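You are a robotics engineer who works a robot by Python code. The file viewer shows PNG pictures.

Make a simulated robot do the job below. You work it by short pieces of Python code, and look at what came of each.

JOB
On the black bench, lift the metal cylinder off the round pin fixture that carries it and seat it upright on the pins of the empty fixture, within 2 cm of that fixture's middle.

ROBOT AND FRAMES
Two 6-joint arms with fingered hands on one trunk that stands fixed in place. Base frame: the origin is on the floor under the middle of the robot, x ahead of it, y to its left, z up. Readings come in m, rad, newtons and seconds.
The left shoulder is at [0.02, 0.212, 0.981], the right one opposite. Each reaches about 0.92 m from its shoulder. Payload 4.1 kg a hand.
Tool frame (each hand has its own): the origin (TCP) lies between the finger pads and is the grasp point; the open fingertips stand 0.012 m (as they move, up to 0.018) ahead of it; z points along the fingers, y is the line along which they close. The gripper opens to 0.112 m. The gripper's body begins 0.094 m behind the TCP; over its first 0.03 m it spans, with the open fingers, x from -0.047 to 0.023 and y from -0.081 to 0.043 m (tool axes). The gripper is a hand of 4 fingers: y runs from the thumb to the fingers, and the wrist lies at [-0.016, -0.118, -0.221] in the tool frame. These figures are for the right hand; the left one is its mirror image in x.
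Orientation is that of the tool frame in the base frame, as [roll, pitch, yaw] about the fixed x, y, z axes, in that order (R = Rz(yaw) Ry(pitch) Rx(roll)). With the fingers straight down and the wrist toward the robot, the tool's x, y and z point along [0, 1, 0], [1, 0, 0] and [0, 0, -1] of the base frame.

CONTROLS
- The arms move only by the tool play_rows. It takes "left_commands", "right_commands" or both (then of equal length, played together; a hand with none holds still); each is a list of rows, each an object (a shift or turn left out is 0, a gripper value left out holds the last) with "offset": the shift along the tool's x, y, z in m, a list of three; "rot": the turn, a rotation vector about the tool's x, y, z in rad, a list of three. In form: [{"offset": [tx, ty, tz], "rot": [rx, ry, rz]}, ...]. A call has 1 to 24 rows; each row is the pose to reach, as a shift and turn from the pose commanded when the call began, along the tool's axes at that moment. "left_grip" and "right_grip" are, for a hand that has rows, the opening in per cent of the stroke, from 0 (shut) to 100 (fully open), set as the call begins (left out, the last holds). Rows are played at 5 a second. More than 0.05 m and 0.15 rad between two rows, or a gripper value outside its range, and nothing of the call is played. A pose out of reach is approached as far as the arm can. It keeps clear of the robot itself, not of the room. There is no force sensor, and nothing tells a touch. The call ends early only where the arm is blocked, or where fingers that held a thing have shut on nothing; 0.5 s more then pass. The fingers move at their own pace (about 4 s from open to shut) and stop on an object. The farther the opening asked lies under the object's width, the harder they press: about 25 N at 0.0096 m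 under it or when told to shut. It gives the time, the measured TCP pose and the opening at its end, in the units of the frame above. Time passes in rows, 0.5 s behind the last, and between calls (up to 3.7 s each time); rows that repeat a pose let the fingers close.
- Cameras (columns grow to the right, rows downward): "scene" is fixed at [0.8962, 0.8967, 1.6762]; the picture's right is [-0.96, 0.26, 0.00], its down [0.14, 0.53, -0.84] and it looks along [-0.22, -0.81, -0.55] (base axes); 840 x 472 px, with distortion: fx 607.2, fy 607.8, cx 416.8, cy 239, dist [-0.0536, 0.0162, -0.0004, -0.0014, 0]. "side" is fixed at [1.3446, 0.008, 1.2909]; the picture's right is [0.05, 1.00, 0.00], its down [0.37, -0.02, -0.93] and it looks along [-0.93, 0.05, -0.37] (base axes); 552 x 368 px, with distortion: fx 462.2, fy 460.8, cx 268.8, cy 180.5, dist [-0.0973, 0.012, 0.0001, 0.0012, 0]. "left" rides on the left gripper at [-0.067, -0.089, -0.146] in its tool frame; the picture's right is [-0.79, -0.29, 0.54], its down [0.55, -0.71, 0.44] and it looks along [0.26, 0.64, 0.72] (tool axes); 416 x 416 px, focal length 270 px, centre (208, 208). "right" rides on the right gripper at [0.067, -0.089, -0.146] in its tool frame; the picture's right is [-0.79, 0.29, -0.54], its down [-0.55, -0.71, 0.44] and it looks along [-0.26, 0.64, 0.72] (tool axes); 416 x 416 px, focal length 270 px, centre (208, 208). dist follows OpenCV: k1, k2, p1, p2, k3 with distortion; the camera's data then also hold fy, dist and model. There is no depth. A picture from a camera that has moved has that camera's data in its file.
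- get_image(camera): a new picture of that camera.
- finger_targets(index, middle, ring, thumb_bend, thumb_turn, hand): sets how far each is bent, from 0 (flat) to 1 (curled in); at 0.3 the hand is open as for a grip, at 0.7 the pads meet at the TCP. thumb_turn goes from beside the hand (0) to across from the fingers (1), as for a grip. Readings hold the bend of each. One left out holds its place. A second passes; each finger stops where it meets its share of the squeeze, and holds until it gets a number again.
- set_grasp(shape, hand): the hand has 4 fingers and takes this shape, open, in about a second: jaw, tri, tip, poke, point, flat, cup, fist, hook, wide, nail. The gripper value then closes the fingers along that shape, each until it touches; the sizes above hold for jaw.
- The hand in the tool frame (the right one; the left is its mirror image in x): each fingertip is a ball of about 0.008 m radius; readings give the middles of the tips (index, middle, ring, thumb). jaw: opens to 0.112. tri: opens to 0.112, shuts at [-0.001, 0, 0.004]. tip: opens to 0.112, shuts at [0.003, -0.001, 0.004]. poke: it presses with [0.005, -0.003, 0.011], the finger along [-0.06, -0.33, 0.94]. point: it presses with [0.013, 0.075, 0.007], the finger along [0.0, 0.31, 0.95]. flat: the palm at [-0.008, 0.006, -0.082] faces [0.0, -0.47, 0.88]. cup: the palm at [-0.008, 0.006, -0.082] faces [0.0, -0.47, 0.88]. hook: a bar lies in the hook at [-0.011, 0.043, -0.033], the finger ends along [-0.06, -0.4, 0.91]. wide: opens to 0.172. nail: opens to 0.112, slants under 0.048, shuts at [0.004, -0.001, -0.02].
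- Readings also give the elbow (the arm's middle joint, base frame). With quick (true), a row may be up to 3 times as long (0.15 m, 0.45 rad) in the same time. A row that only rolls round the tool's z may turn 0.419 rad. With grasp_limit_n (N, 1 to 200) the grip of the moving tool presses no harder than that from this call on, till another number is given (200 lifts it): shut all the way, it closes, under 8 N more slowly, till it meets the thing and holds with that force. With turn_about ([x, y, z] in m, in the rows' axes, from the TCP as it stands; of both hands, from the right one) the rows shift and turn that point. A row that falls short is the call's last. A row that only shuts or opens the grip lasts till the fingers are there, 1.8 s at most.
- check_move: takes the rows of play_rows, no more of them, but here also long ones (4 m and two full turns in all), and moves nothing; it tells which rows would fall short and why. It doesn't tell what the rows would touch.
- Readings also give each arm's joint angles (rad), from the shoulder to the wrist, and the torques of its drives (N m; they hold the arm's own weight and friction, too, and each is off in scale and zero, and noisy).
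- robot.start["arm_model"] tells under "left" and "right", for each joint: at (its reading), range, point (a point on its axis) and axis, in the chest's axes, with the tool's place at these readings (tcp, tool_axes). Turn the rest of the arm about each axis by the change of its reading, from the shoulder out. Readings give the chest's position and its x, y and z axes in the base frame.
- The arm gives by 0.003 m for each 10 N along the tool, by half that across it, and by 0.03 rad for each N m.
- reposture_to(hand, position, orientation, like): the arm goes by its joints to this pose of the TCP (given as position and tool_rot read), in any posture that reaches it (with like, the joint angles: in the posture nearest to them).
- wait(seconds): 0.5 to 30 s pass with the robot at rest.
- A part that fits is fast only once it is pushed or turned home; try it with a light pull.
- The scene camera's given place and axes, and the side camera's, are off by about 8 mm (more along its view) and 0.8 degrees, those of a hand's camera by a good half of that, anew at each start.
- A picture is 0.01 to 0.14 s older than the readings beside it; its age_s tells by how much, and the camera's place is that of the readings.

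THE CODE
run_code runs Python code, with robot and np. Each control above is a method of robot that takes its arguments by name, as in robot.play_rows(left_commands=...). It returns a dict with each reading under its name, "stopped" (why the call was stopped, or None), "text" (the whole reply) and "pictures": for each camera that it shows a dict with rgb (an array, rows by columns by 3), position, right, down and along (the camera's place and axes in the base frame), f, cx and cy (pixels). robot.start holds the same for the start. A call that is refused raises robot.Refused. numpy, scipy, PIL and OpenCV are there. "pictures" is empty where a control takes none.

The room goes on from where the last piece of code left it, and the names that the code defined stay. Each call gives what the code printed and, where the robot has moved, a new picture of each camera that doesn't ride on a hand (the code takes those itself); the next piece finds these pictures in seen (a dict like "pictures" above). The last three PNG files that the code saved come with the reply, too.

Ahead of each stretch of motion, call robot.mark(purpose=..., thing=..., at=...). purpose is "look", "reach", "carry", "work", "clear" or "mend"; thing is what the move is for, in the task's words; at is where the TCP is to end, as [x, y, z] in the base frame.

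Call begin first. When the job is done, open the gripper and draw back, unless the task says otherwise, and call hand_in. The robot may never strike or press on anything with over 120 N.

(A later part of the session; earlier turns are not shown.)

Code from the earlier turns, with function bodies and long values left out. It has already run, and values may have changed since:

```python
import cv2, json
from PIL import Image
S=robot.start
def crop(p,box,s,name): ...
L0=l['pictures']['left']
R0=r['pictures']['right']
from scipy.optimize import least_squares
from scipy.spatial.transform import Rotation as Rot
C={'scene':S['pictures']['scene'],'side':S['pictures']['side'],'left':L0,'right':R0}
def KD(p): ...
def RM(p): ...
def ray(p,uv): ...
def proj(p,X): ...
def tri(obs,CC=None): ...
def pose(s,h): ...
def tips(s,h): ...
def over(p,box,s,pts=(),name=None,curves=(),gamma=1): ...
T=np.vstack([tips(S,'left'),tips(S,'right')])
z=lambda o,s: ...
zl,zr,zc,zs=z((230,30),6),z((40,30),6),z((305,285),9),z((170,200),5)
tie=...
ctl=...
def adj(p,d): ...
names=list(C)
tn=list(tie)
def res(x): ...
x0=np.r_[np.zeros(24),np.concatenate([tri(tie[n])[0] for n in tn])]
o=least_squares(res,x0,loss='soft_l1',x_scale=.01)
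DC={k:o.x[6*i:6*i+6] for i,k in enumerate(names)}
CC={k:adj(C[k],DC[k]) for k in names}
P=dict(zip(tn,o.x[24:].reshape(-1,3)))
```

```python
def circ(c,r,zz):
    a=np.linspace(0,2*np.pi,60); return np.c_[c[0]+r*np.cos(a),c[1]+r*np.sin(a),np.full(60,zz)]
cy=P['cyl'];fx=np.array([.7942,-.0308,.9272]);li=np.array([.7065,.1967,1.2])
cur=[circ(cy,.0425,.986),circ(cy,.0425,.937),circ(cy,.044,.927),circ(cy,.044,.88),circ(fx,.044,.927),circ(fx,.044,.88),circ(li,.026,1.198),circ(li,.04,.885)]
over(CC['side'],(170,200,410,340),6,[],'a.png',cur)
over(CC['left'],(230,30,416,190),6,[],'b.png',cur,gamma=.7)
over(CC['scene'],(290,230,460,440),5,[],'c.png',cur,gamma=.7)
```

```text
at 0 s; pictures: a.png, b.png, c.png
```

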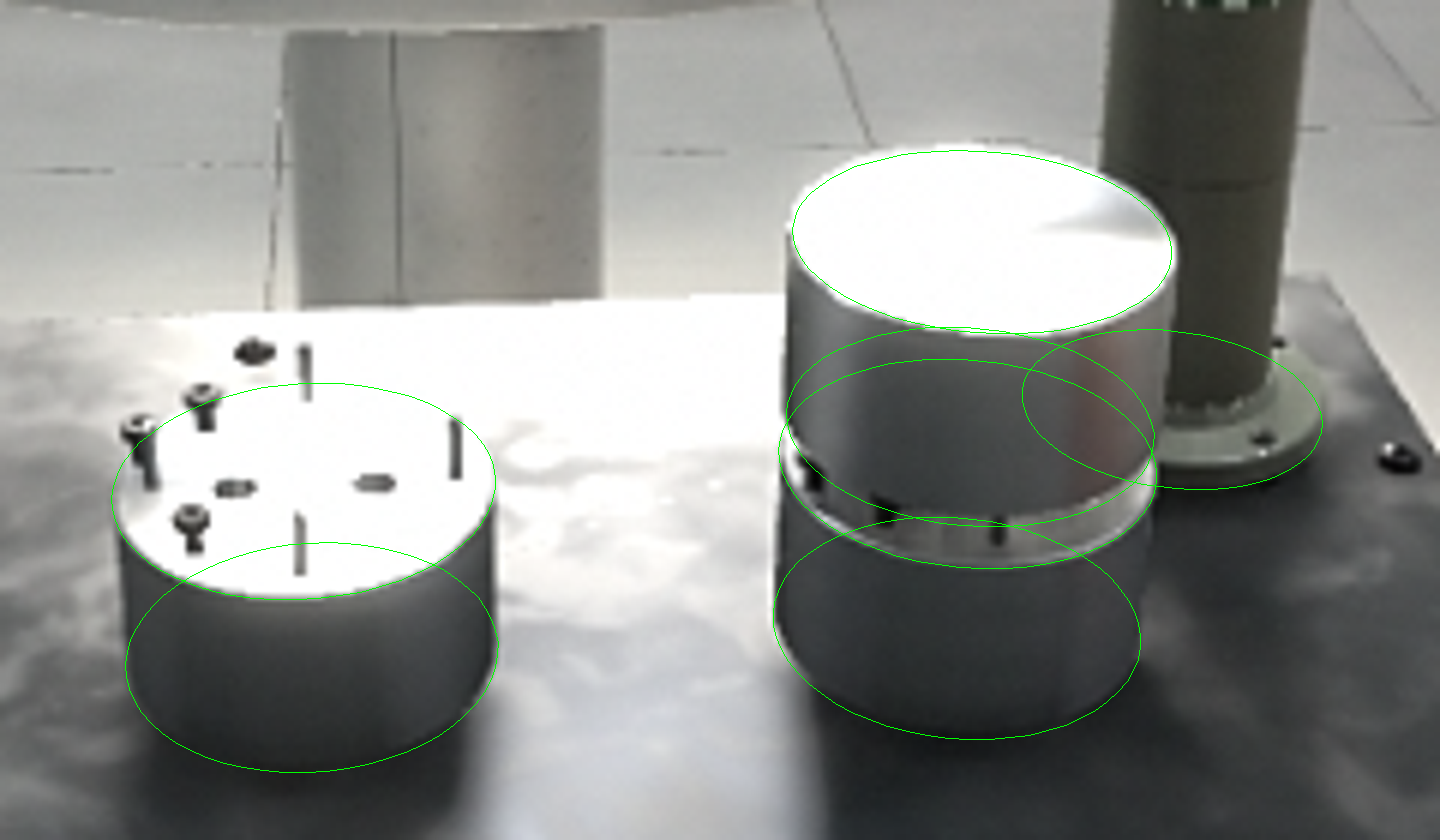

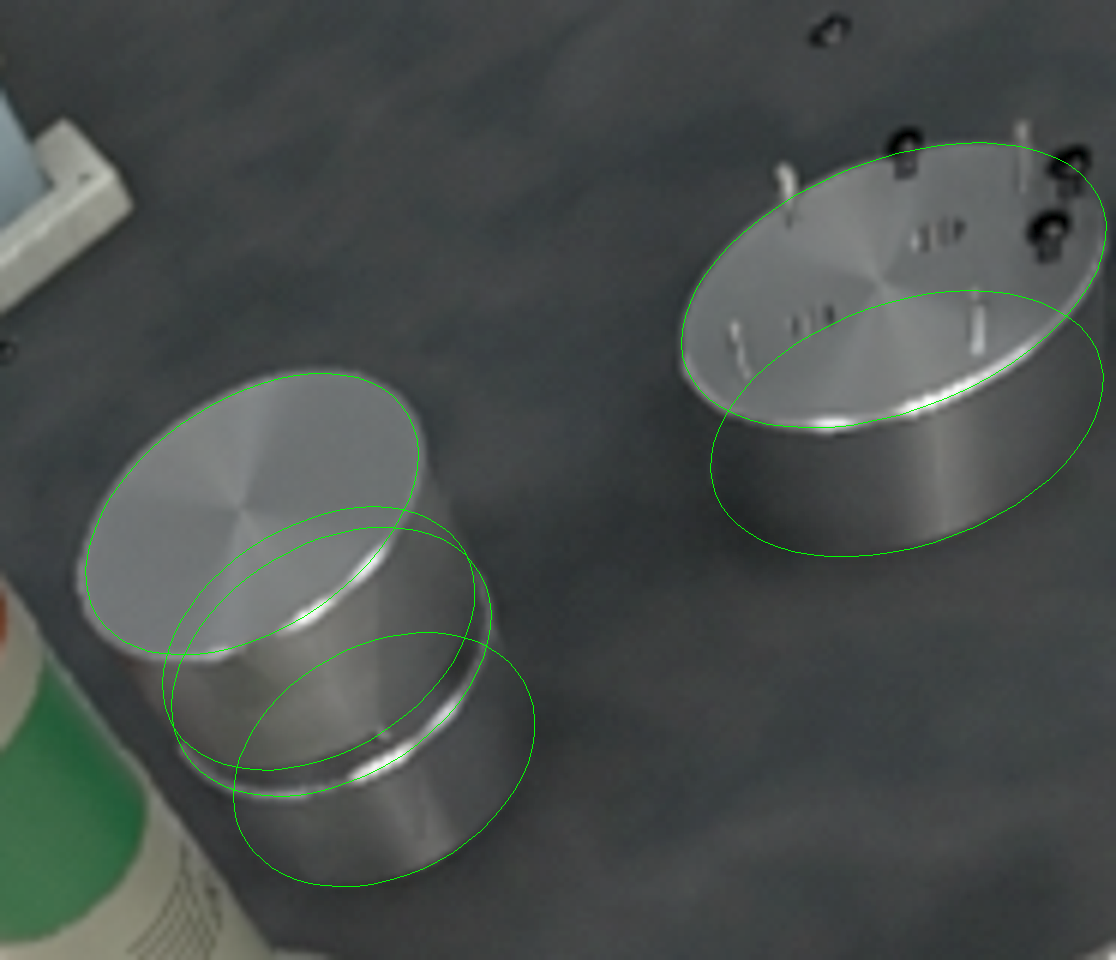

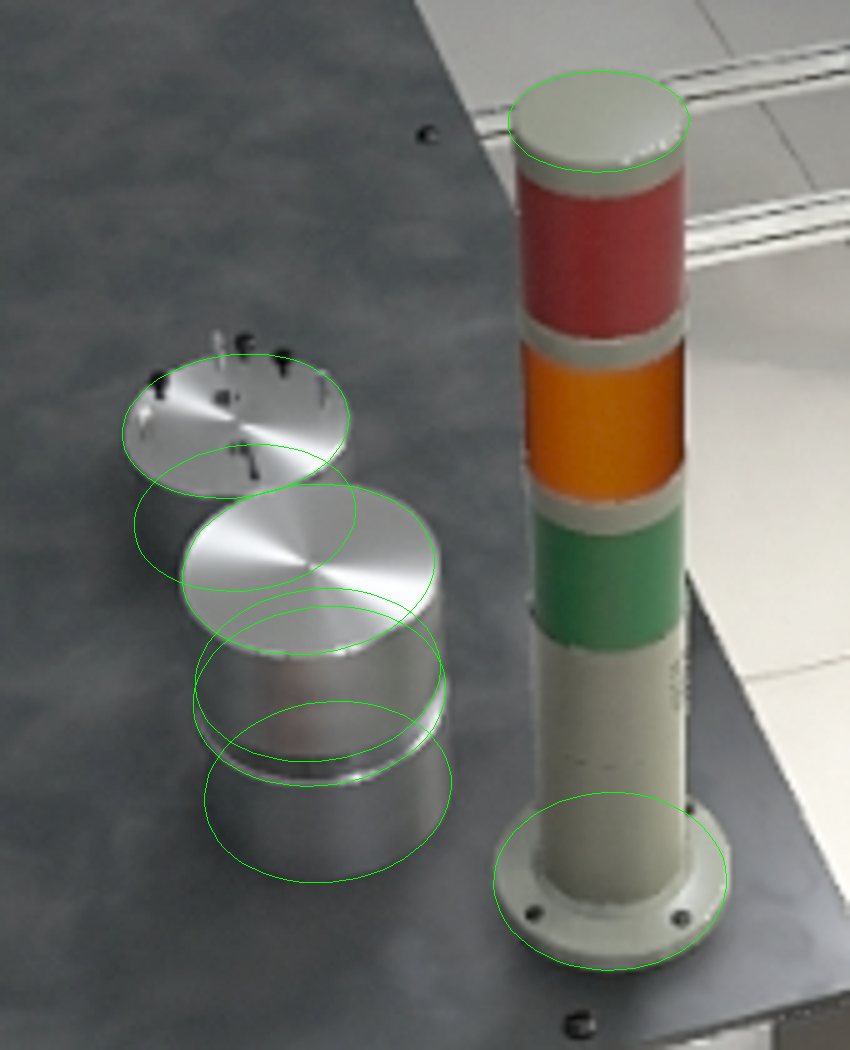

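```python
from scipy.spatial.transform import Slerp
AM=S['arm_model']['right'];chest=np.array(S['chest position'])
def fk(q):
    R=np.eye(3);t=np.zeros(3);pts=[]
    for i in range(7):
        a=np.array(AM['axis'][i]);p=np.array(AM['point'][i]);pts.append(R@p+t+chest)
        if np.linalg.norm(a)<.5: continue
        Ri=Rot.from_rotvec(a/np.linalg.norm(a)*(q[i]-AM['at'][i])).as_matrix()
        t=t+R@(p-Ri@p);R=R@Ri
    return R@np.array(AM['tcp'])+t+chest,R@np.array(AM['tool_axes']).T,np.array(pts)
def ik(p,R,q0):
    def f(q):
        a,b,_=fk(q);return np.r_[a-p,.3*Rot.from_matrix(b@R.T).as_rotvec(),q[2]]
    o=least_squares(f,q0);return o.x,np.linalg.norm(o.fun)
def ori(al,ph):
    al,ph=np.radians([al,ph]);y=np.array([np.cos(al),np.sin(al),0]);h=np.array([-np.sin(al),np.cos(al),0])
    zz=h*np.sin(ph)-np.array([0,0,1])*np.cos(ph);return np.c_[np.cross(y,zz),y,zz]
q0=np.array(AM['at'])
for ph in (42,45,50,55):
  for al in (-10,-15,-20,-25):
    R=ori(al,ph);g=np.array([cy[0],cy[1],.970])
    q,e=ik(g,R,q0);q2,e2=ik(np.array([fx[0],fx[1],.97]),R,q0);q3,e3=ik(g+[0,0,.04],R,q0)
    th=g+R@[0,-.064,.002]
    print(ph,al,q.round(2),round(e,4),'lift',q3[3].round(2),round(e3,4),q2.round(2),round(e2,4),'thumb-light',round(np.linalg.norm((th-li)[:2])-.025-.01,3))
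```

```text
42 -10 [-0.45  1.38 -0.    0.28 -0.2   0.7   0.84] 0.0091 lift 0.28 0.0167 [-0.05  1.1   0.    0.73 -2.83 -0.56  3.28] 0.0 thumb-light 0.029
42 -15 [-0.47  1.38  0.    0.31 -0.34  0.67  1.02] 0.0027 lift 0.31 0.0105 [-0.26  1.06  0.    0.8  -0.13  0.47  0.72] 0.0 thumb-light 0.025
42 -20 [-0.49  1.29  0.    0.57 -0.58  0.55  1.31] 0.0 lift 0.35 0.0056 [-0.28  1.01  0.    0.97 -0.42  0.34  1.06] 0.0 thumb-light 0.021
42 -25 [-0.5   1.25 -0.    0.72 -0.84  0.5   1.64] 0.0 lift 0.37 0.0021 [-0.27  0.97  0.    1.15 -0.94  0.25  1.63] 0.0 thumb-light 0.017
45 -10 [-0.44  1.38  0.    0.26 -0.14  0.68  0.82] 0.0053 lift 0.27 0.0126 [-0.04  1.08 -0.    0.82 -2.69 -0.49  3.16] 0.0 thumb-light 0.029
45 -15 [-0.46  1.31  0.    0.48 -0.33  0.54  1.05] 0.0 lift 0.3 0.0057 [-0.25  1.05  0.    0.82 -0.03  0.43  0.65] 0.0 thumb-light 0.025
45 -20 [-0.47  1.23  0.    0.74 -0.66  0.41  1.44] 0.0 lift 0.34 0.0 [-0.27  1.    0.    1.   -0.34  0.28  1.02] 0.0 thumb-light 0.021
45 -25 [-0.47  1.2  -0.    0.88 -1.01  0.38  1.85] 0.0 lift 0.65 0.0 [-0.23  0.95  0.    1.24 -1.23  0.14  1.94] 0.0 thumb-light 0.017
50 -10 [-0.42  1.35  0.    0.33 -0.03  0.59  0.77] 0.0 lift 0.24 0.0061 [-0.03  1.05 -0.    0.97 -2.37 -0.4   2.89] 0.0 thumb-light 0.029
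50 -15 [-0.44  1.24 -0.    0.67 -0.3   0.36  1.08] 0.0 lift 0.46 0.0 [-0.06  1.    0.    1.11 -2.25 -0.24  2.82] 0.0 thumb-light 0.025
50 -20 [-0.43  1.17 -0.    0.95 -0.98  0.2   1.8 ] 0.0 lift 0.74 0.0 [-0.25  1.    0.    1.01 -0.12  0.22  0.84] 0.0 thumb-light 0.021
50 -25 [-0.41  1.14 -0.    1.06 -1.52  0.22  2.38] 0.0 lift 0.92 0.0 [-0.09  0.96 -0.    1.18 -2.63 -0.07  3.3 ] 0.0013 thumb-light 0.017
55 -10 [-0.23  1.23 -0.    0.78 -2.47 -0.3   3.17] 0.0 lift 0.53 0.0 [-0.04  1.03 -0.    1.09 -1.99 -0.36  2.57] 0.0 thumb-light 0.029
55 -15 [-0.42  1.21  0.    0.75 -0.18  0.25  1.01] 0.0 lift 0.64 0.0 [-0.1   0.98  0.    1.23 -1.62 -0.22  2.26] 0.0 thumb-light 0.025
55 -20 [-0.3   1.15 -0.    1.04 -2.21  0.02  3.01] 0.0 lift 0.95 0.0 [-0.18  0.96  0.    1.27 -1.   -0.1   1.73] 0.0 thumb-light 0.021
55 -25 [-0.33  1.13  0.    1.1  -2.17  0.14  3.03] 0.0 lift 1.08 0.0 [-0.24  0.97  0.    1.15 -0.28  0.04  1.09] 0.0091 thumb-light 0.017
at 0 s; pictures: none, as the robot has not moved
```

```python
Rg=ori(-19,47);hdir=np.array([np.sin(np.radians(19)),np.cos(np.radians(19)),0])
g=np.array([cy[0],cy[1],.9715])+.002*hdir
pre=g-.085*Rg[:,2]+[0,0,.008]
cmd=[*pose(S,'right')]
def rows(path,base=None):
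    p0,R0_=base or cmd
    return [{'offset':[float(a) for a in R0_.T@(p-p0)],'rot':[float(a) for a in Rot.from_matrix(R0_.T@R).as_rotvec()]} for p,R in path]
def ease(n):
    t=np.arange(1,n+1)/n;return .75*(3*t**2-2*t**3)+.25*t
def bez(Ps,t):
    Ps=[np.array(p,float) for p in Ps]
    while len(Ps)>1: Ps=[(1-t)*a+t*b for a,b in zip(Ps,Ps[1:])]
    return Ps[0]
def mk(Ps,Ra,Rb,n):
    sl=Slerp([0,1],Rot.from_matrix([Ra,Rb]));return [(bez(Ps,t),sl(min(t,1)).as_matrix()) for t in ease(n)]
path1=mk([cmd[0],pre-.10*Rg[:,2]+[-.02,0,.01],pre],cmd[1],Rg,15)
path2=mk([pre,g],Rg,Rg,7)
d=np.r_[(fx-cy)[:2],0]
path3=mk([g,g+[0,0,.03]],Rg,Rg,3)+mk([g+[0,0,.03],g+d/2+[0,0,.05],g+d+[0,0,.03]],Rg,Rg,8)+mk([g+d+[0,0,.03],g+d],Rg,Rg,3)+mk([g+d,g+d-.07*Rg[:,2]+[0,0,.05]],Rg,Rg,5)
hp=np.array([[.012,.063,.004],[-.011,.064,.004],[-.034,.064,0],[0,-.064,.002],[0,-.06,-.025],[-.04,.07,-.035],[-.044,.04,-.08],[0,-.07,-.11],[.067,-.089,-.146]])
def dc(X,c,r,top):
    a=np.linalg.norm(X[:,:2]-c[:2],axis=1)-r;b=X[:,2]-top
    return (np.hypot(np.maximum(a,0),np.maximum(b,0))-.008).min()
q=q0.copy()
for p,R in path1+path2+path3:
    q,e=ik(p,R,q);X=p+hp@R.T
    print(p.round(3),q.round(2),round(e,4),'clear cyl %.3f fix %.3f light %.3f'%(dc(X,cy,.044,.986),dc(X,fx,.044,.944),dc(X,li,.025,1.2)))
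print(robot.check_move(right_commands=rows(path1+path2))['text'])
print(robot.check_move(right_commands=rows(path1[4::5]+path2[-1:]+path3))['text'])
```

```text
[ 0.496 -0.131  1.167] [-0.61  0.21 -0.    1.61 -0.69  1.    0.73] 0.0 clear cyl 0.332 fix 0.294 light 0.313
[ 0.516 -0.12   1.162] [-0.59  0.26  0.    1.56 -0.67  0.97  0.75] 0.0 clear cyl 0.311 fix 0.275 light 0.295
[ 0.542 -0.104  1.156] [-0.57  0.32  0.    1.5  -0.65  0.93  0.77] 0.0 clear cyl 0.285 fix 0.253 light 0.272
[ 0.572 -0.087  1.147] [-0.55  0.4   0.    1.42 -0.63  0.89  0.79] 0.0 clear cyl 0.256 fix 0.228 light 0.248
[ 0.603 -0.068  1.138] [-0.53  0.49 -0.    1.33 -0.6   0.85  0.81] 0.0 clear cyl 0.225 fix 0.203 light 0.225
[ 0.634 -0.048  1.127] [-0.51  0.58 -0.    1.23 -0.56  0.81  0.84] 0.0 clear cyl 0.196 fix 0.180 light 0.205
[ 0.664 -0.029  1.116] [-0.49  0.66 -0.    1.14 -0.53  0.77  0.87] 0.0 clear cyl 0.168 fix 0.158 light 0.188
[ 0.69  -0.01   1.104] [-0.48  0.74  0.    1.05 -0.5   0.73  0.91] 0.0 clear cyl 0.144 fix 0.140 light 0.176
[0.713 0.007 1.091] [-0.47  0.82  0.    0.98 -0.47  0.68  0.95] 0.0 clear cyl 0.124 fix 0.125 light 0.152
[0.732 0.023 1.079] [-0.46  0.88 -0.    0.93 -0.46  0.63  1.  ] 0.0 clear cyl 0.107 fix 0.110 light 0.130
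[0.746 0.037 1.068] [-0.45  0.92 -0.    0.91 -0.45  0.57  1.06] 0.0 clear cyl 0.091 fix 0.096 light 0.111
[0.757 0.048 1.057] [-0.44  0.96  0.    0.9  -0.46  0.51  1.13] 0.0 clear cyl 0.077 fix 0.084 light 0.097
[0.764 0.057 1.048] [-0.44  0.98 -0.    0.92 -0.48  0.45  1.2 ] 0.0 clear cyl 0.066 fix 0.074 light 0.087
[0.769 0.063 1.042] [-0.44  0.99  0.    0.94 -0.51  0.4   1.26] 0.0 clear cyl 0.059 fix 0.067 light 0.079
[0.771 0.067 1.037] [-0.43  1.   -0.    0.96 -0.54  0.37  1.31] 0.0 clear cyl 0.054 fix 0.063 light 0.075
[0.773 0.071 1.032] [-0.44  1.01  0.    0.95 -0.56  0.36  1.33] 0.0 clear cyl 0.048 fix 0.060 light 0.071
[0.776 0.08  1.023] [-0.44  1.04 -0.    0.93 -0.58  0.35  1.36] 0.0 clear cyl 0.038 fix 0.055 light 0.062
[0.779 0.09  1.011] [-0.44  1.08 -0.    0.91 -0.61  0.34  1.39] 0.0 clear cyl 0.026 fix 0.052 light 0.052
[0.783 0.102 0.998] [-0.45  1.12  0.    0.87 -0.62  0.34  1.41] 0.0 clear cyl 0.018 fix 0.048 light 0.042
[0.787 0.112 0.986] [-0.45  1.16 -0.    0.83 -0.63  0.35  1.42] 0.0 clear cyl 0.012 fix 0.045 light 0.032
[0.79  0.121 0.977] [-0.46  1.2  -0.    0.78 -0.63  0.36  1.41] 0.0 clear cyl 0.012 fix 0.046 light 0.026
[0.792 0.125 0.972] [-0.46  1.23 -0.    0.75 -0.62  0.36  1.41] 0.0 clear cyl 0.010 fix 0.044 light 0.022
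[0.792 0.125 0.98 ] [-0.47  1.23 -0.    0.71 -0.57  0.4   1.36] 0.0 clear cyl 0.012 fix 0.052 light 0.022
[0.792 0.125 0.993] [-0.48  1.24  0.    0.63 -0.51  0.46  1.3 ] 0.0 clear cyl 0.012 fix 0.060 light 0.022
[0.792 0.125 1.002] [-0.48  1.25 -0.    0.57 -0.48  0.51  1.26] 0.0 clear cyl 0.013 fix 0.065 light 0.022
[0.792 0.116 1.004] [-0.47  1.22 -0.    0.62 -0.48  0.48  1.26] 0.0 clear cyl 0.016 fix 0.061 light 0.031
[0.792 0.098 1.007] [-0.45  1.17 -0.    0.7  -0.47  0.45  1.24] 0.0 clear cyl 0.017 fix 0.057 light 0.048
[0.793 0.074 1.01 ] [-0.42  1.12  0.    0.76 -0.44  0.42  1.2 ] 0.0 clear cyl 0.023 fix 0.047 light 0.071
[0.793 0.048 1.012] [-0.39  1.08 -0.    0.82 -0.4   0.4   1.14] 0.0 clear cyl 0.034 fix 0.039 light 0.096
[0.794 0.022 1.01 ] [-0.35  1.04 -0.    0.85 -0.33  0.39  1.06] 0.0 clear cyl 0.050 fix 0.035 light 0.122
[ 0.794 -0.001  1.007] [-0.32  1.02 -0.    0.88 -0.27  0.38  0.98] 0.0 clear cyl 0.068 fix 0.032 light 0.145
[ 0.795 -0.019  1.004] [-0.29  1.    0.    0.89 -0.21  0.38  0.91] 0.0 clear cyl 0.082 fix 0.031 light 0.163
[ 0.795 -0.029  1.002] [-0.28  1.   -0.    0.89 -0.18  0.38  0.87] 0.0 clear cyl 0.091 fix 0.032 light 0.172
[ 0.795 -0.029  0.993] [-0.27  1.   -0.    0.91 -0.18  0.35  0.87] 0.0 clear cyl 0.090 fix 0.026 light 0.172
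[ 0.795 -0.029  0.98 ] [-0.27  1.01 -0.    0.94 -0.19  0.31  0.87] 0.0 clear cyl 0.090 fix 0.018 light 0.172
[ 0.795 -0.029  0.972] [-0.26  1.01  0.    0.96 -0.19  0.29  0.87] 0.0 clear cyl 0.090 fix 0.016 light 0.172
[ 0.793 -0.035  0.984] [-0.26  0.99  0.    0.95 -0.17  0.32  0.85] 0.0 clear cyl 0.096 fix 0.022 light 0.178
[ 0.789 -0.047  1.007] [-0.26  0.95 -0.    0.94 -0.14  0.37  0.82] 0.0 clear cyl 0.110 fix 0.041 light 0.189
[ 0.784 -0.06   1.034] [-0.26  0.92 -0.    0.9  -0.11  0.44  0.79] 0.0 clear cyl 0.130 fix 0.068 light 0.202
[ 0.78  -0.071  1.057] [-0.25  0.89  0.    0.87 -0.1   0.5   0.77] 0.0 clear cyl 0.150 fix 0.092 light 0.213
[ 0.778 -0.077  1.069] [-0.25  0.88 -0.    0.84 -0.09  0.54  0.76] 0.0 clear cyl 0.162 fix 0.105 light 0.219
every row is in reach
right fingertips at the last pose, as now bent (base frame): [[0.855, 0.114, 0.976], [0.851, 0.099, 0.959], [0.845, 0.081, 0.945], [0.732, 0.146, 0.969]]
every row is in reach
right fingertips at the last pose, as now bent (base frame): [[0.842, -0.088, 1.074], [0.838, -0.104, 1.057], [0.832, -0.121, 1.043], [0.719, -0.056, 1.067]]
at 0 s; pictures: scene, side
```

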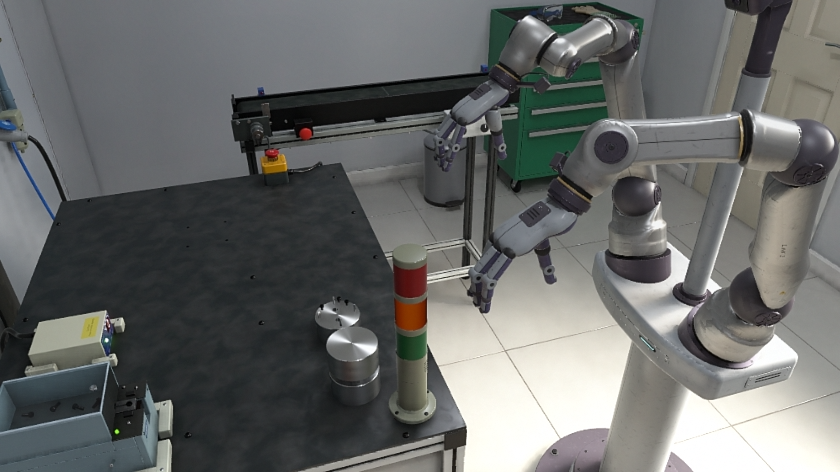

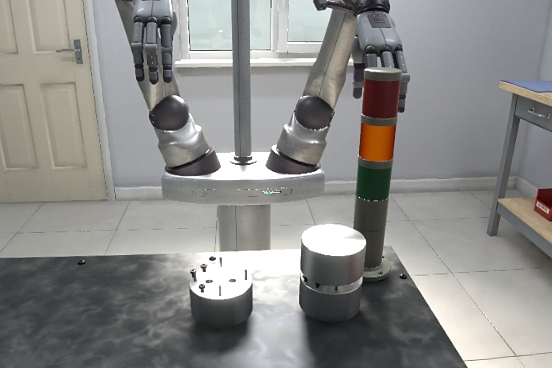

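```python
def go(path,**kw):
    global cmd,st
    st=robot.play_rows(right_commands=rows(path),**kw)
    cmd=[path[-1][0].copy(),path[-1][1].copy()]
    p,R=pose(st,'right')
    print('stopped',st['stopped'],'t',st['clock'],'pos',p,'err',p-cmd[0],Rot.from_matrix(R@cmd[1].T).as_rotvec())
    print('gap',st['right_finger_gap'],st['right_bend'],'q',st['right_joint angles'],'tau',st['right_joint torques']);print(tips(st,'right'))
    return st
def cam(k): return adj(robot.get_image(camera=k)['pictures'][k],DC[k])
robot.mark(purpose='reach',thing='metal cylinder',at=[float(a) for a in g])
go(path1,right_grip=100)
cur=[circ(cy,.044,.986),circ(cy,.044,.939),circ(fx,.044,.927)]
V1={k:cam(k) for k in names};s1=st
tp=tips(st,'right')
Image.fromarray(np.hstack([over(V1['right'],(0,0,416,416),2,tp,None,cur),over(V1['left'],(208,0,416,208),4,tp,None,cur)])).save('a.png')
over(V1['side'],(170,120,410,340),5,tp,'b.png',cur)
over(V1['scene'],(280,200,470,420),5,tp,'c.png',cur)
```

```text
stopped None t 3.6 pos [0.7706 0.0664 1.0364] err [-0.0008 -0.0002 -0.0011] [-0.0007  0.0021  0.0007]
gap 0.1117 [0.3, 0.3, 0.3, 0.3, 0.97] q [-0.433, 0.995, 0.0, 0.962, -0.543, 0.365, 1.314] tau [-8.88, -22.0, -1.46, -8.1, -1.18, -1.15, -0.14]
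[[0.8338 0.0561 1.042 ]
 [0.8295 0.0421 1.026 ]
 [0.8232 0.0232 1.012 ]
 [0.7107 0.0887 1.0352]]
at 4 s; pictures: scene, side, a.png, b.png, c.png
```

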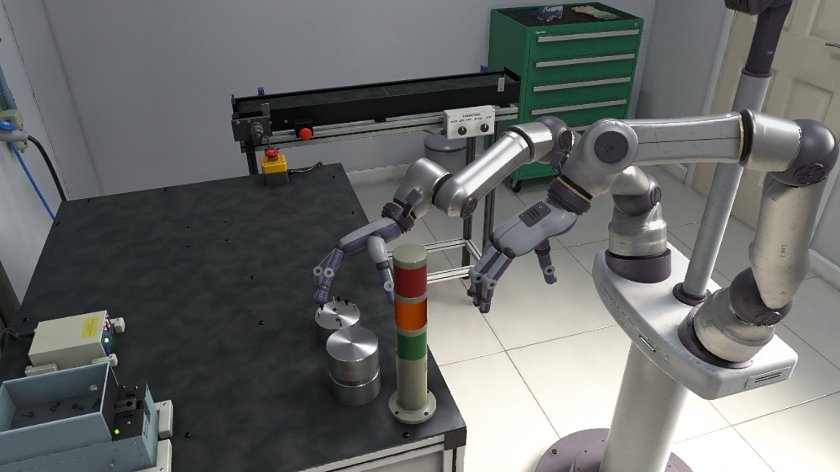

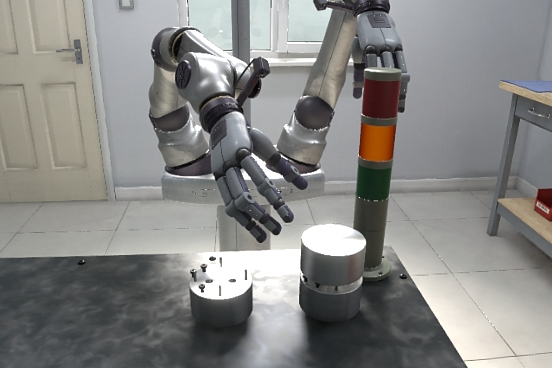

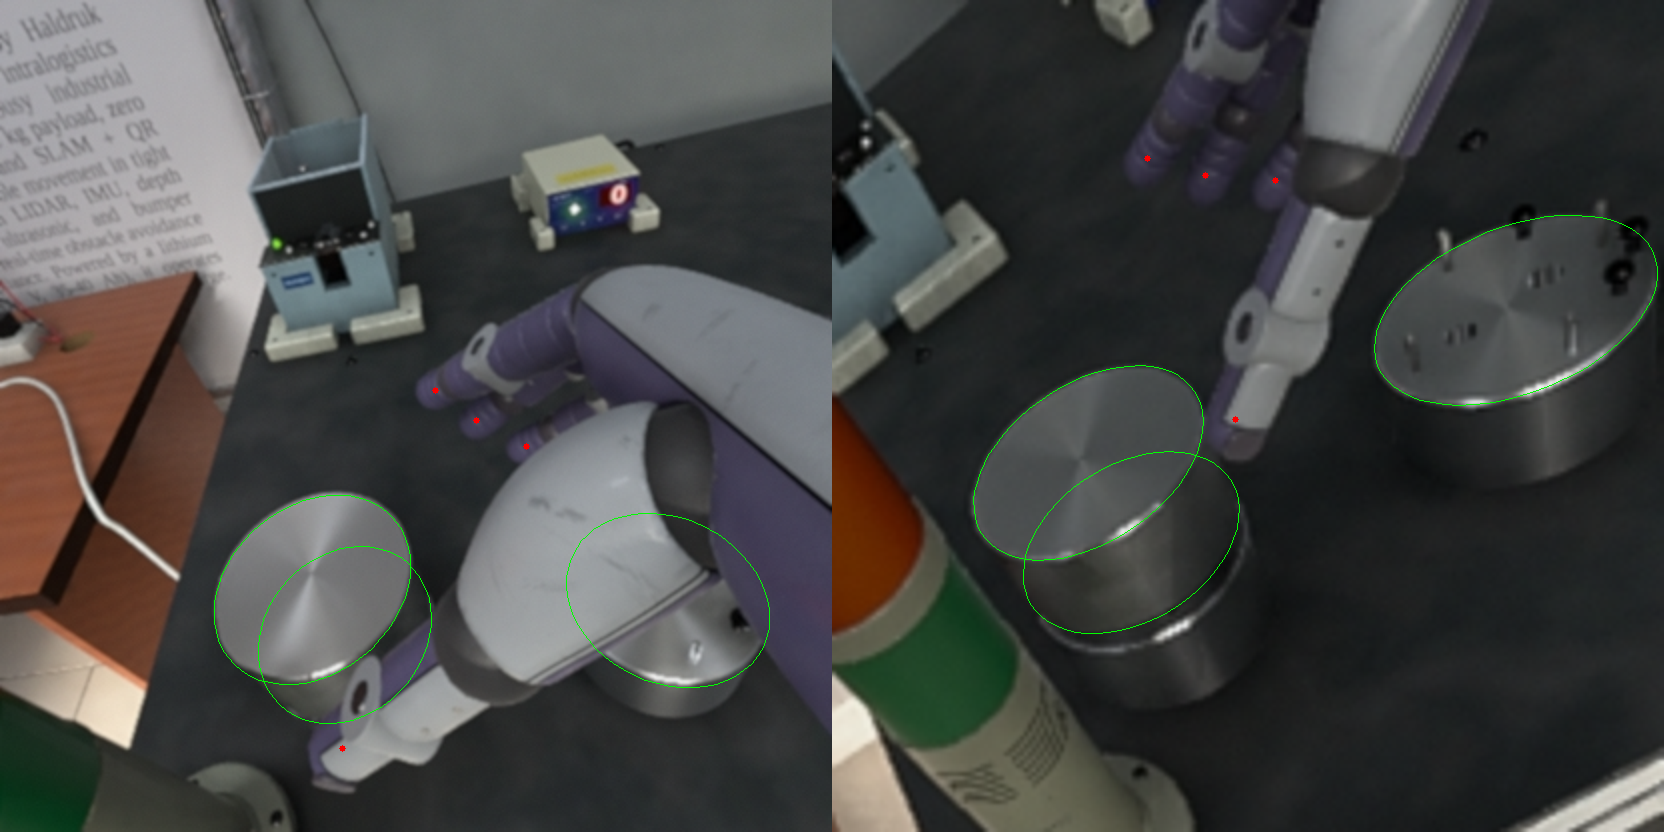

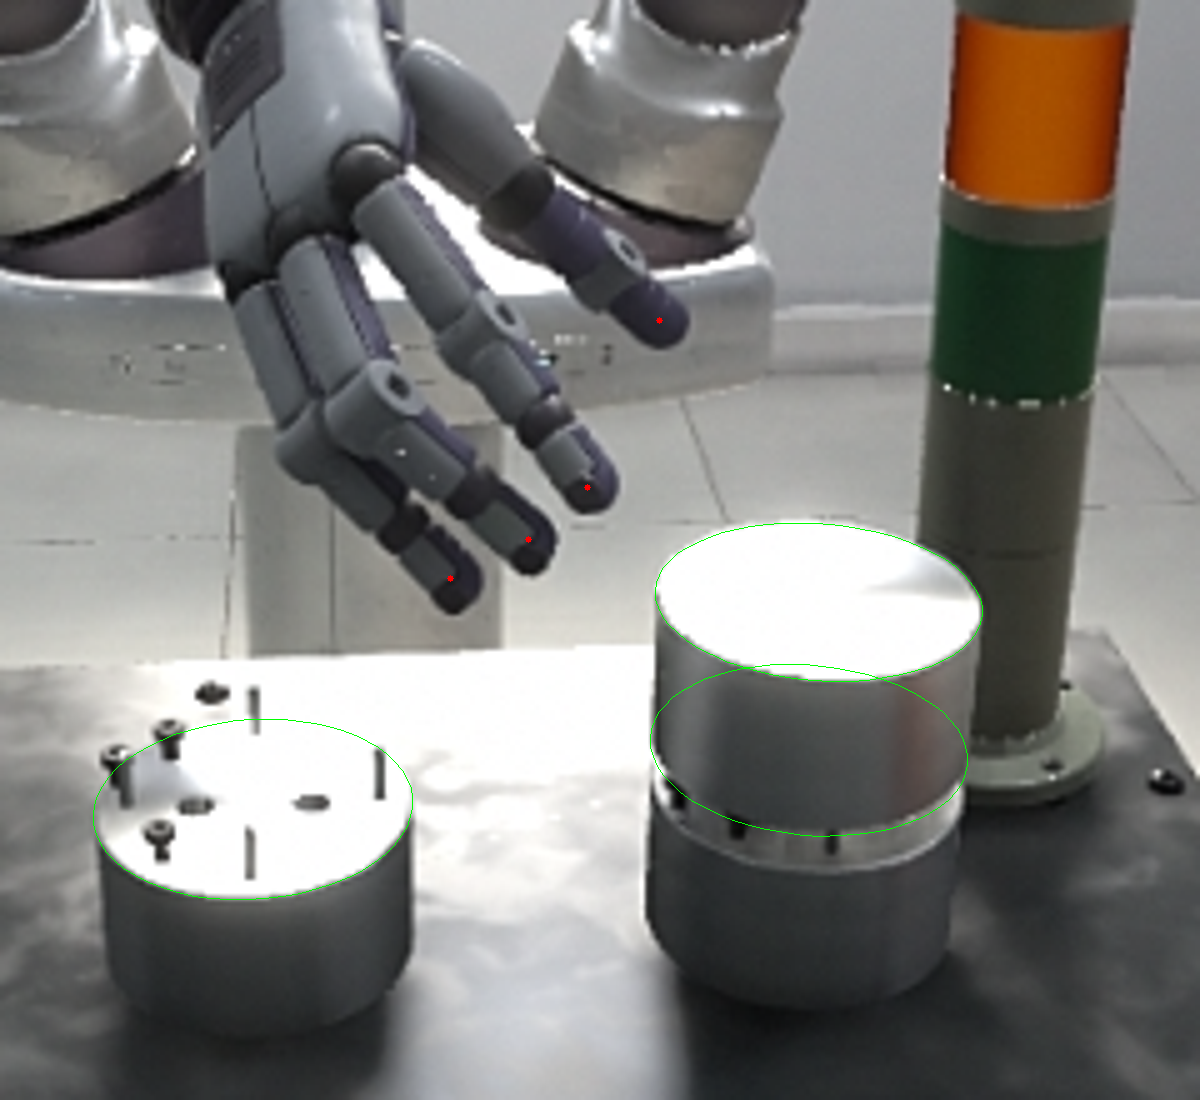

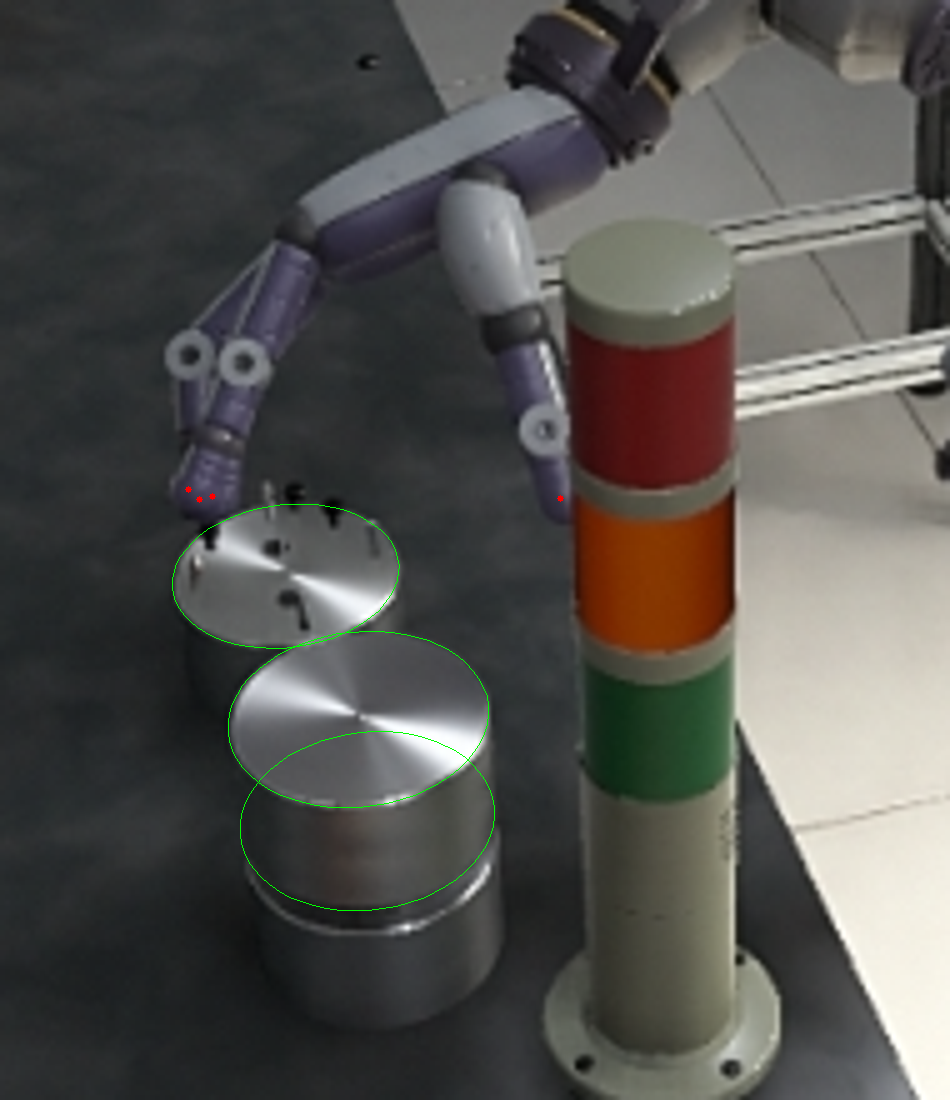

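```python
g=g+[0.0005,0,.002]
robot.mark(purpose='reach',thing='metal cylinder',at=[float(a) for a in g])
go(mk([cmd[0],g],Rg,Rg,7))
def look(cur,sb=(170,160,410,340),cb=(280,230,470,420)):
    global V
    V={k:cam(k) for k in names};tp=tips(st,'right')
    Image.fromarray(np.hstack([over(V['right'],(70,150,278,358),4,tp,None,cur),over(V['left'],(208,0,416,208),4,tp,None,cur)])).save('a.png')
    over(V['side'],sb,5,tp,'b.png',cur)
    over(V['scene'],cb,5,tp,'c.png',cur)
s2=st
if st['stopped'] is None and np.linalg.norm(pose(st,'right')[0]-g)<.003:
    go([tuple(cmd)],right_grip=0)
s3=st
look(cur)
```

```text
stopped None t 5.5 pos [0.7925 0.1234 0.9709] err [ 0.0004 -0.002  -0.0026] [-0.0028  0.0021 -0.001 ]
gap 0.1117 [0.3, 0.3, 0.3, 0.3, 0.97] q [-0.463, 1.23, 0.0, 0.728, -0.592, 0.38, 1.377] tau [-9.03, -24.2, -1.5, -7.22, -1.33, -1.24, -0.09]
[[0.8557 0.113  0.9765]
 [0.8513 0.0989 0.9605]
 [0.845  0.08   0.9466]
 [0.7326 0.1458 0.9696]]
at 5 s; pictures: scene, side, a.png, b.png, c.png
```

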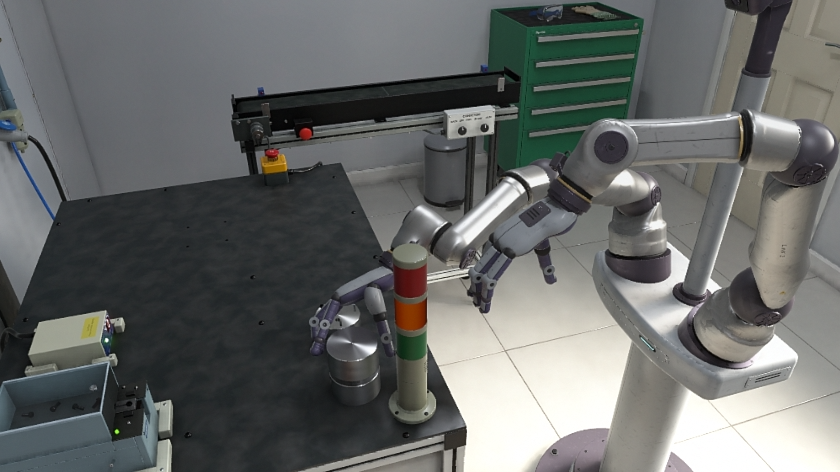

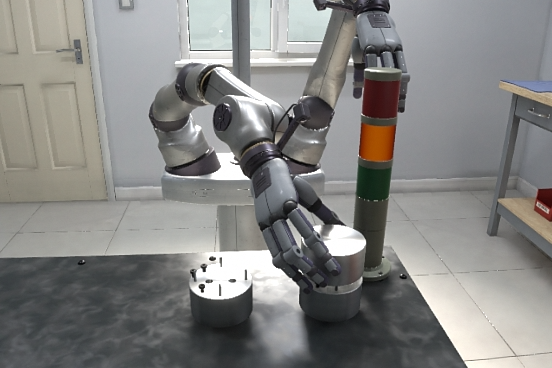

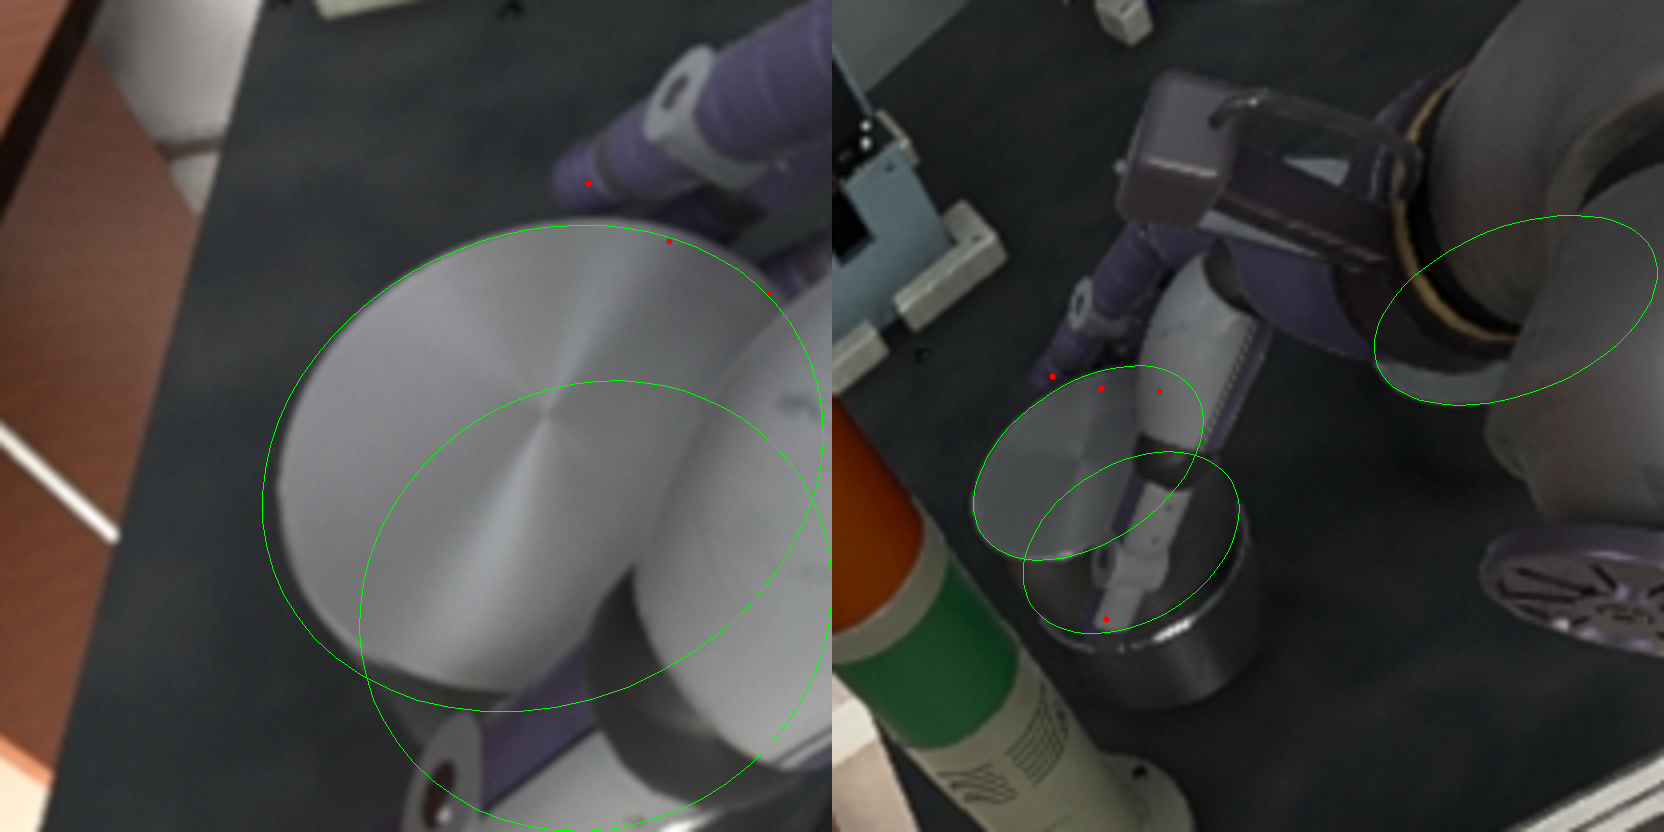

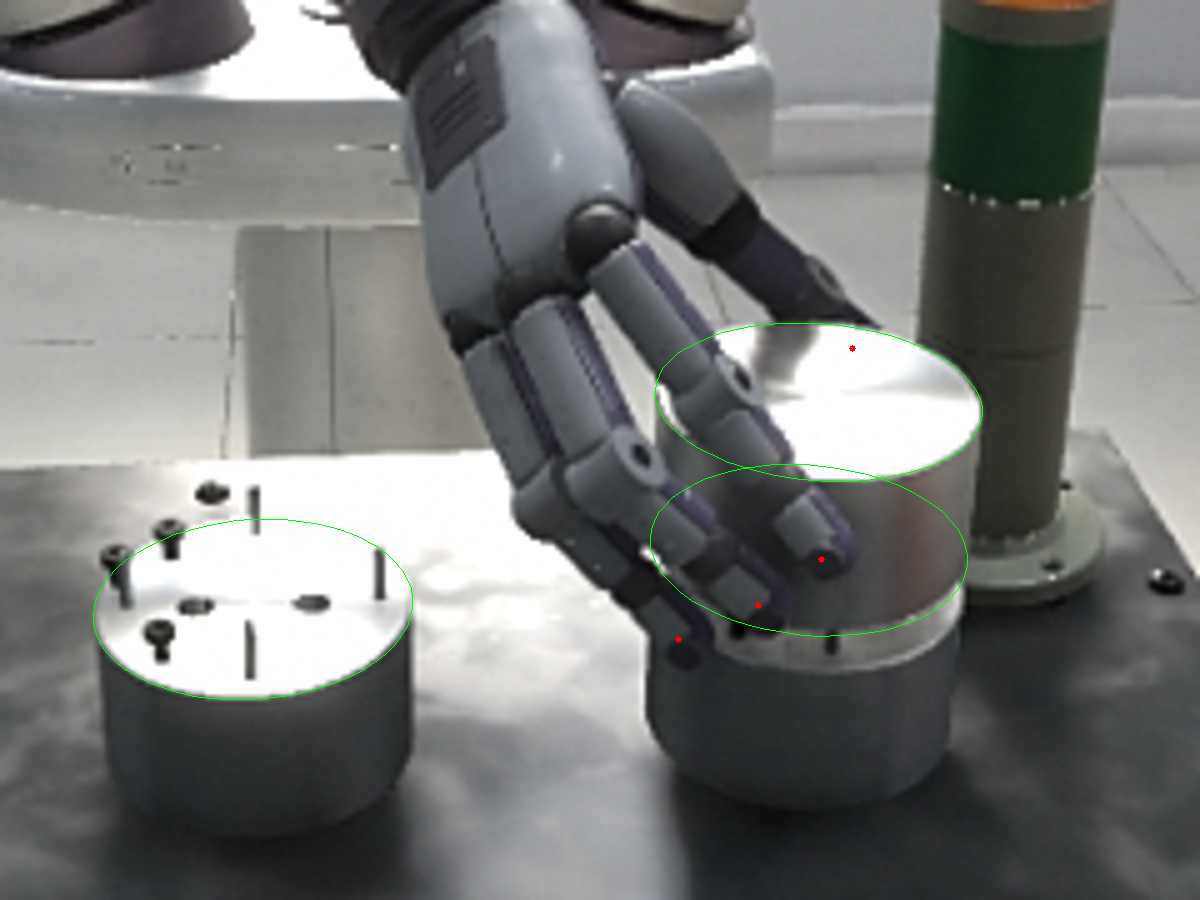

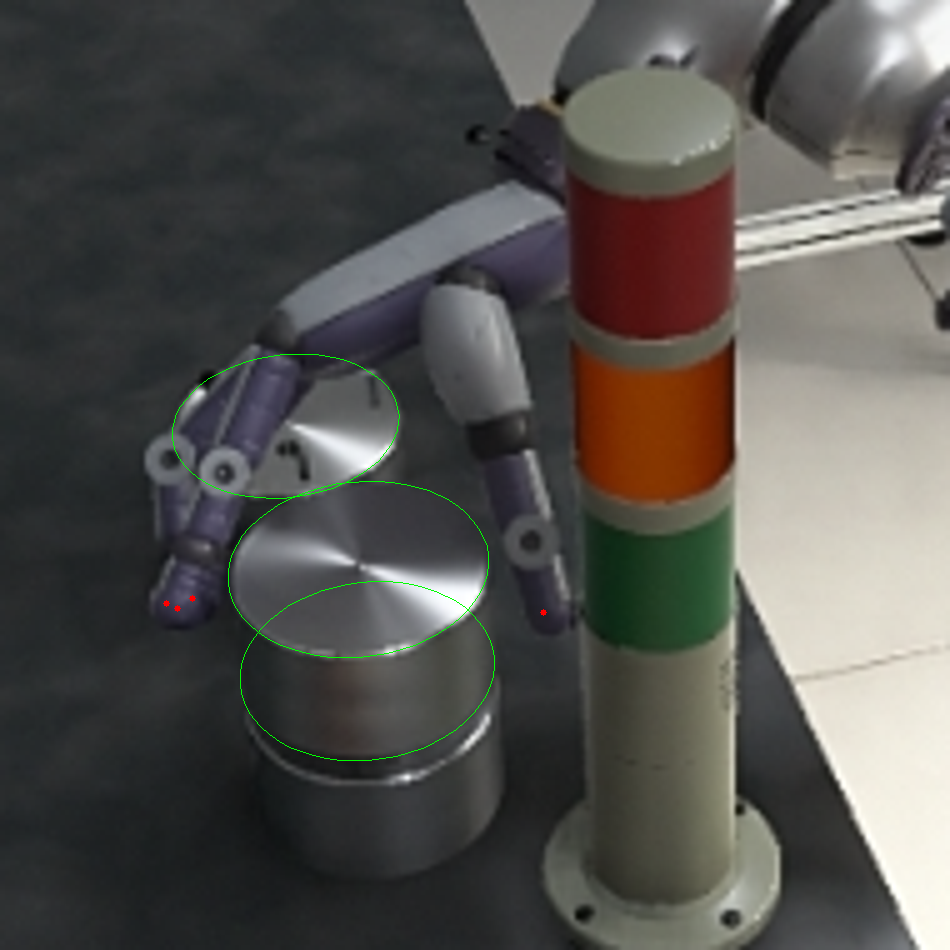

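```python
go([tuple(cmd)],right_grip=0)
s3=st
look(cur);V3=V
```

```text
stopped None t 7.4 pos [0.7921 0.1238 0.9709] err [ 0.     -0.0016 -0.0026] [-0.0042  0.0041  0.0014]
gap 0.0833 [0.4, 0.4, 0.43, 0.42, 0.99] q [-0.463, 1.23, 0.0, 0.728, -0.59, 0.38, 1.375] tau [-8.18, -23.68, -1.39, -8.1, -1.18, -0.89, -0.13]
[[0.8416 0.1187 0.9751]
 [0.8382 0.1035 0.9601]
 [0.8291 0.0868 0.9459]
 [0.7462 0.1426 0.9681]]
at 7 s; pictures: scene, side, a.png, b.png, c.png
```

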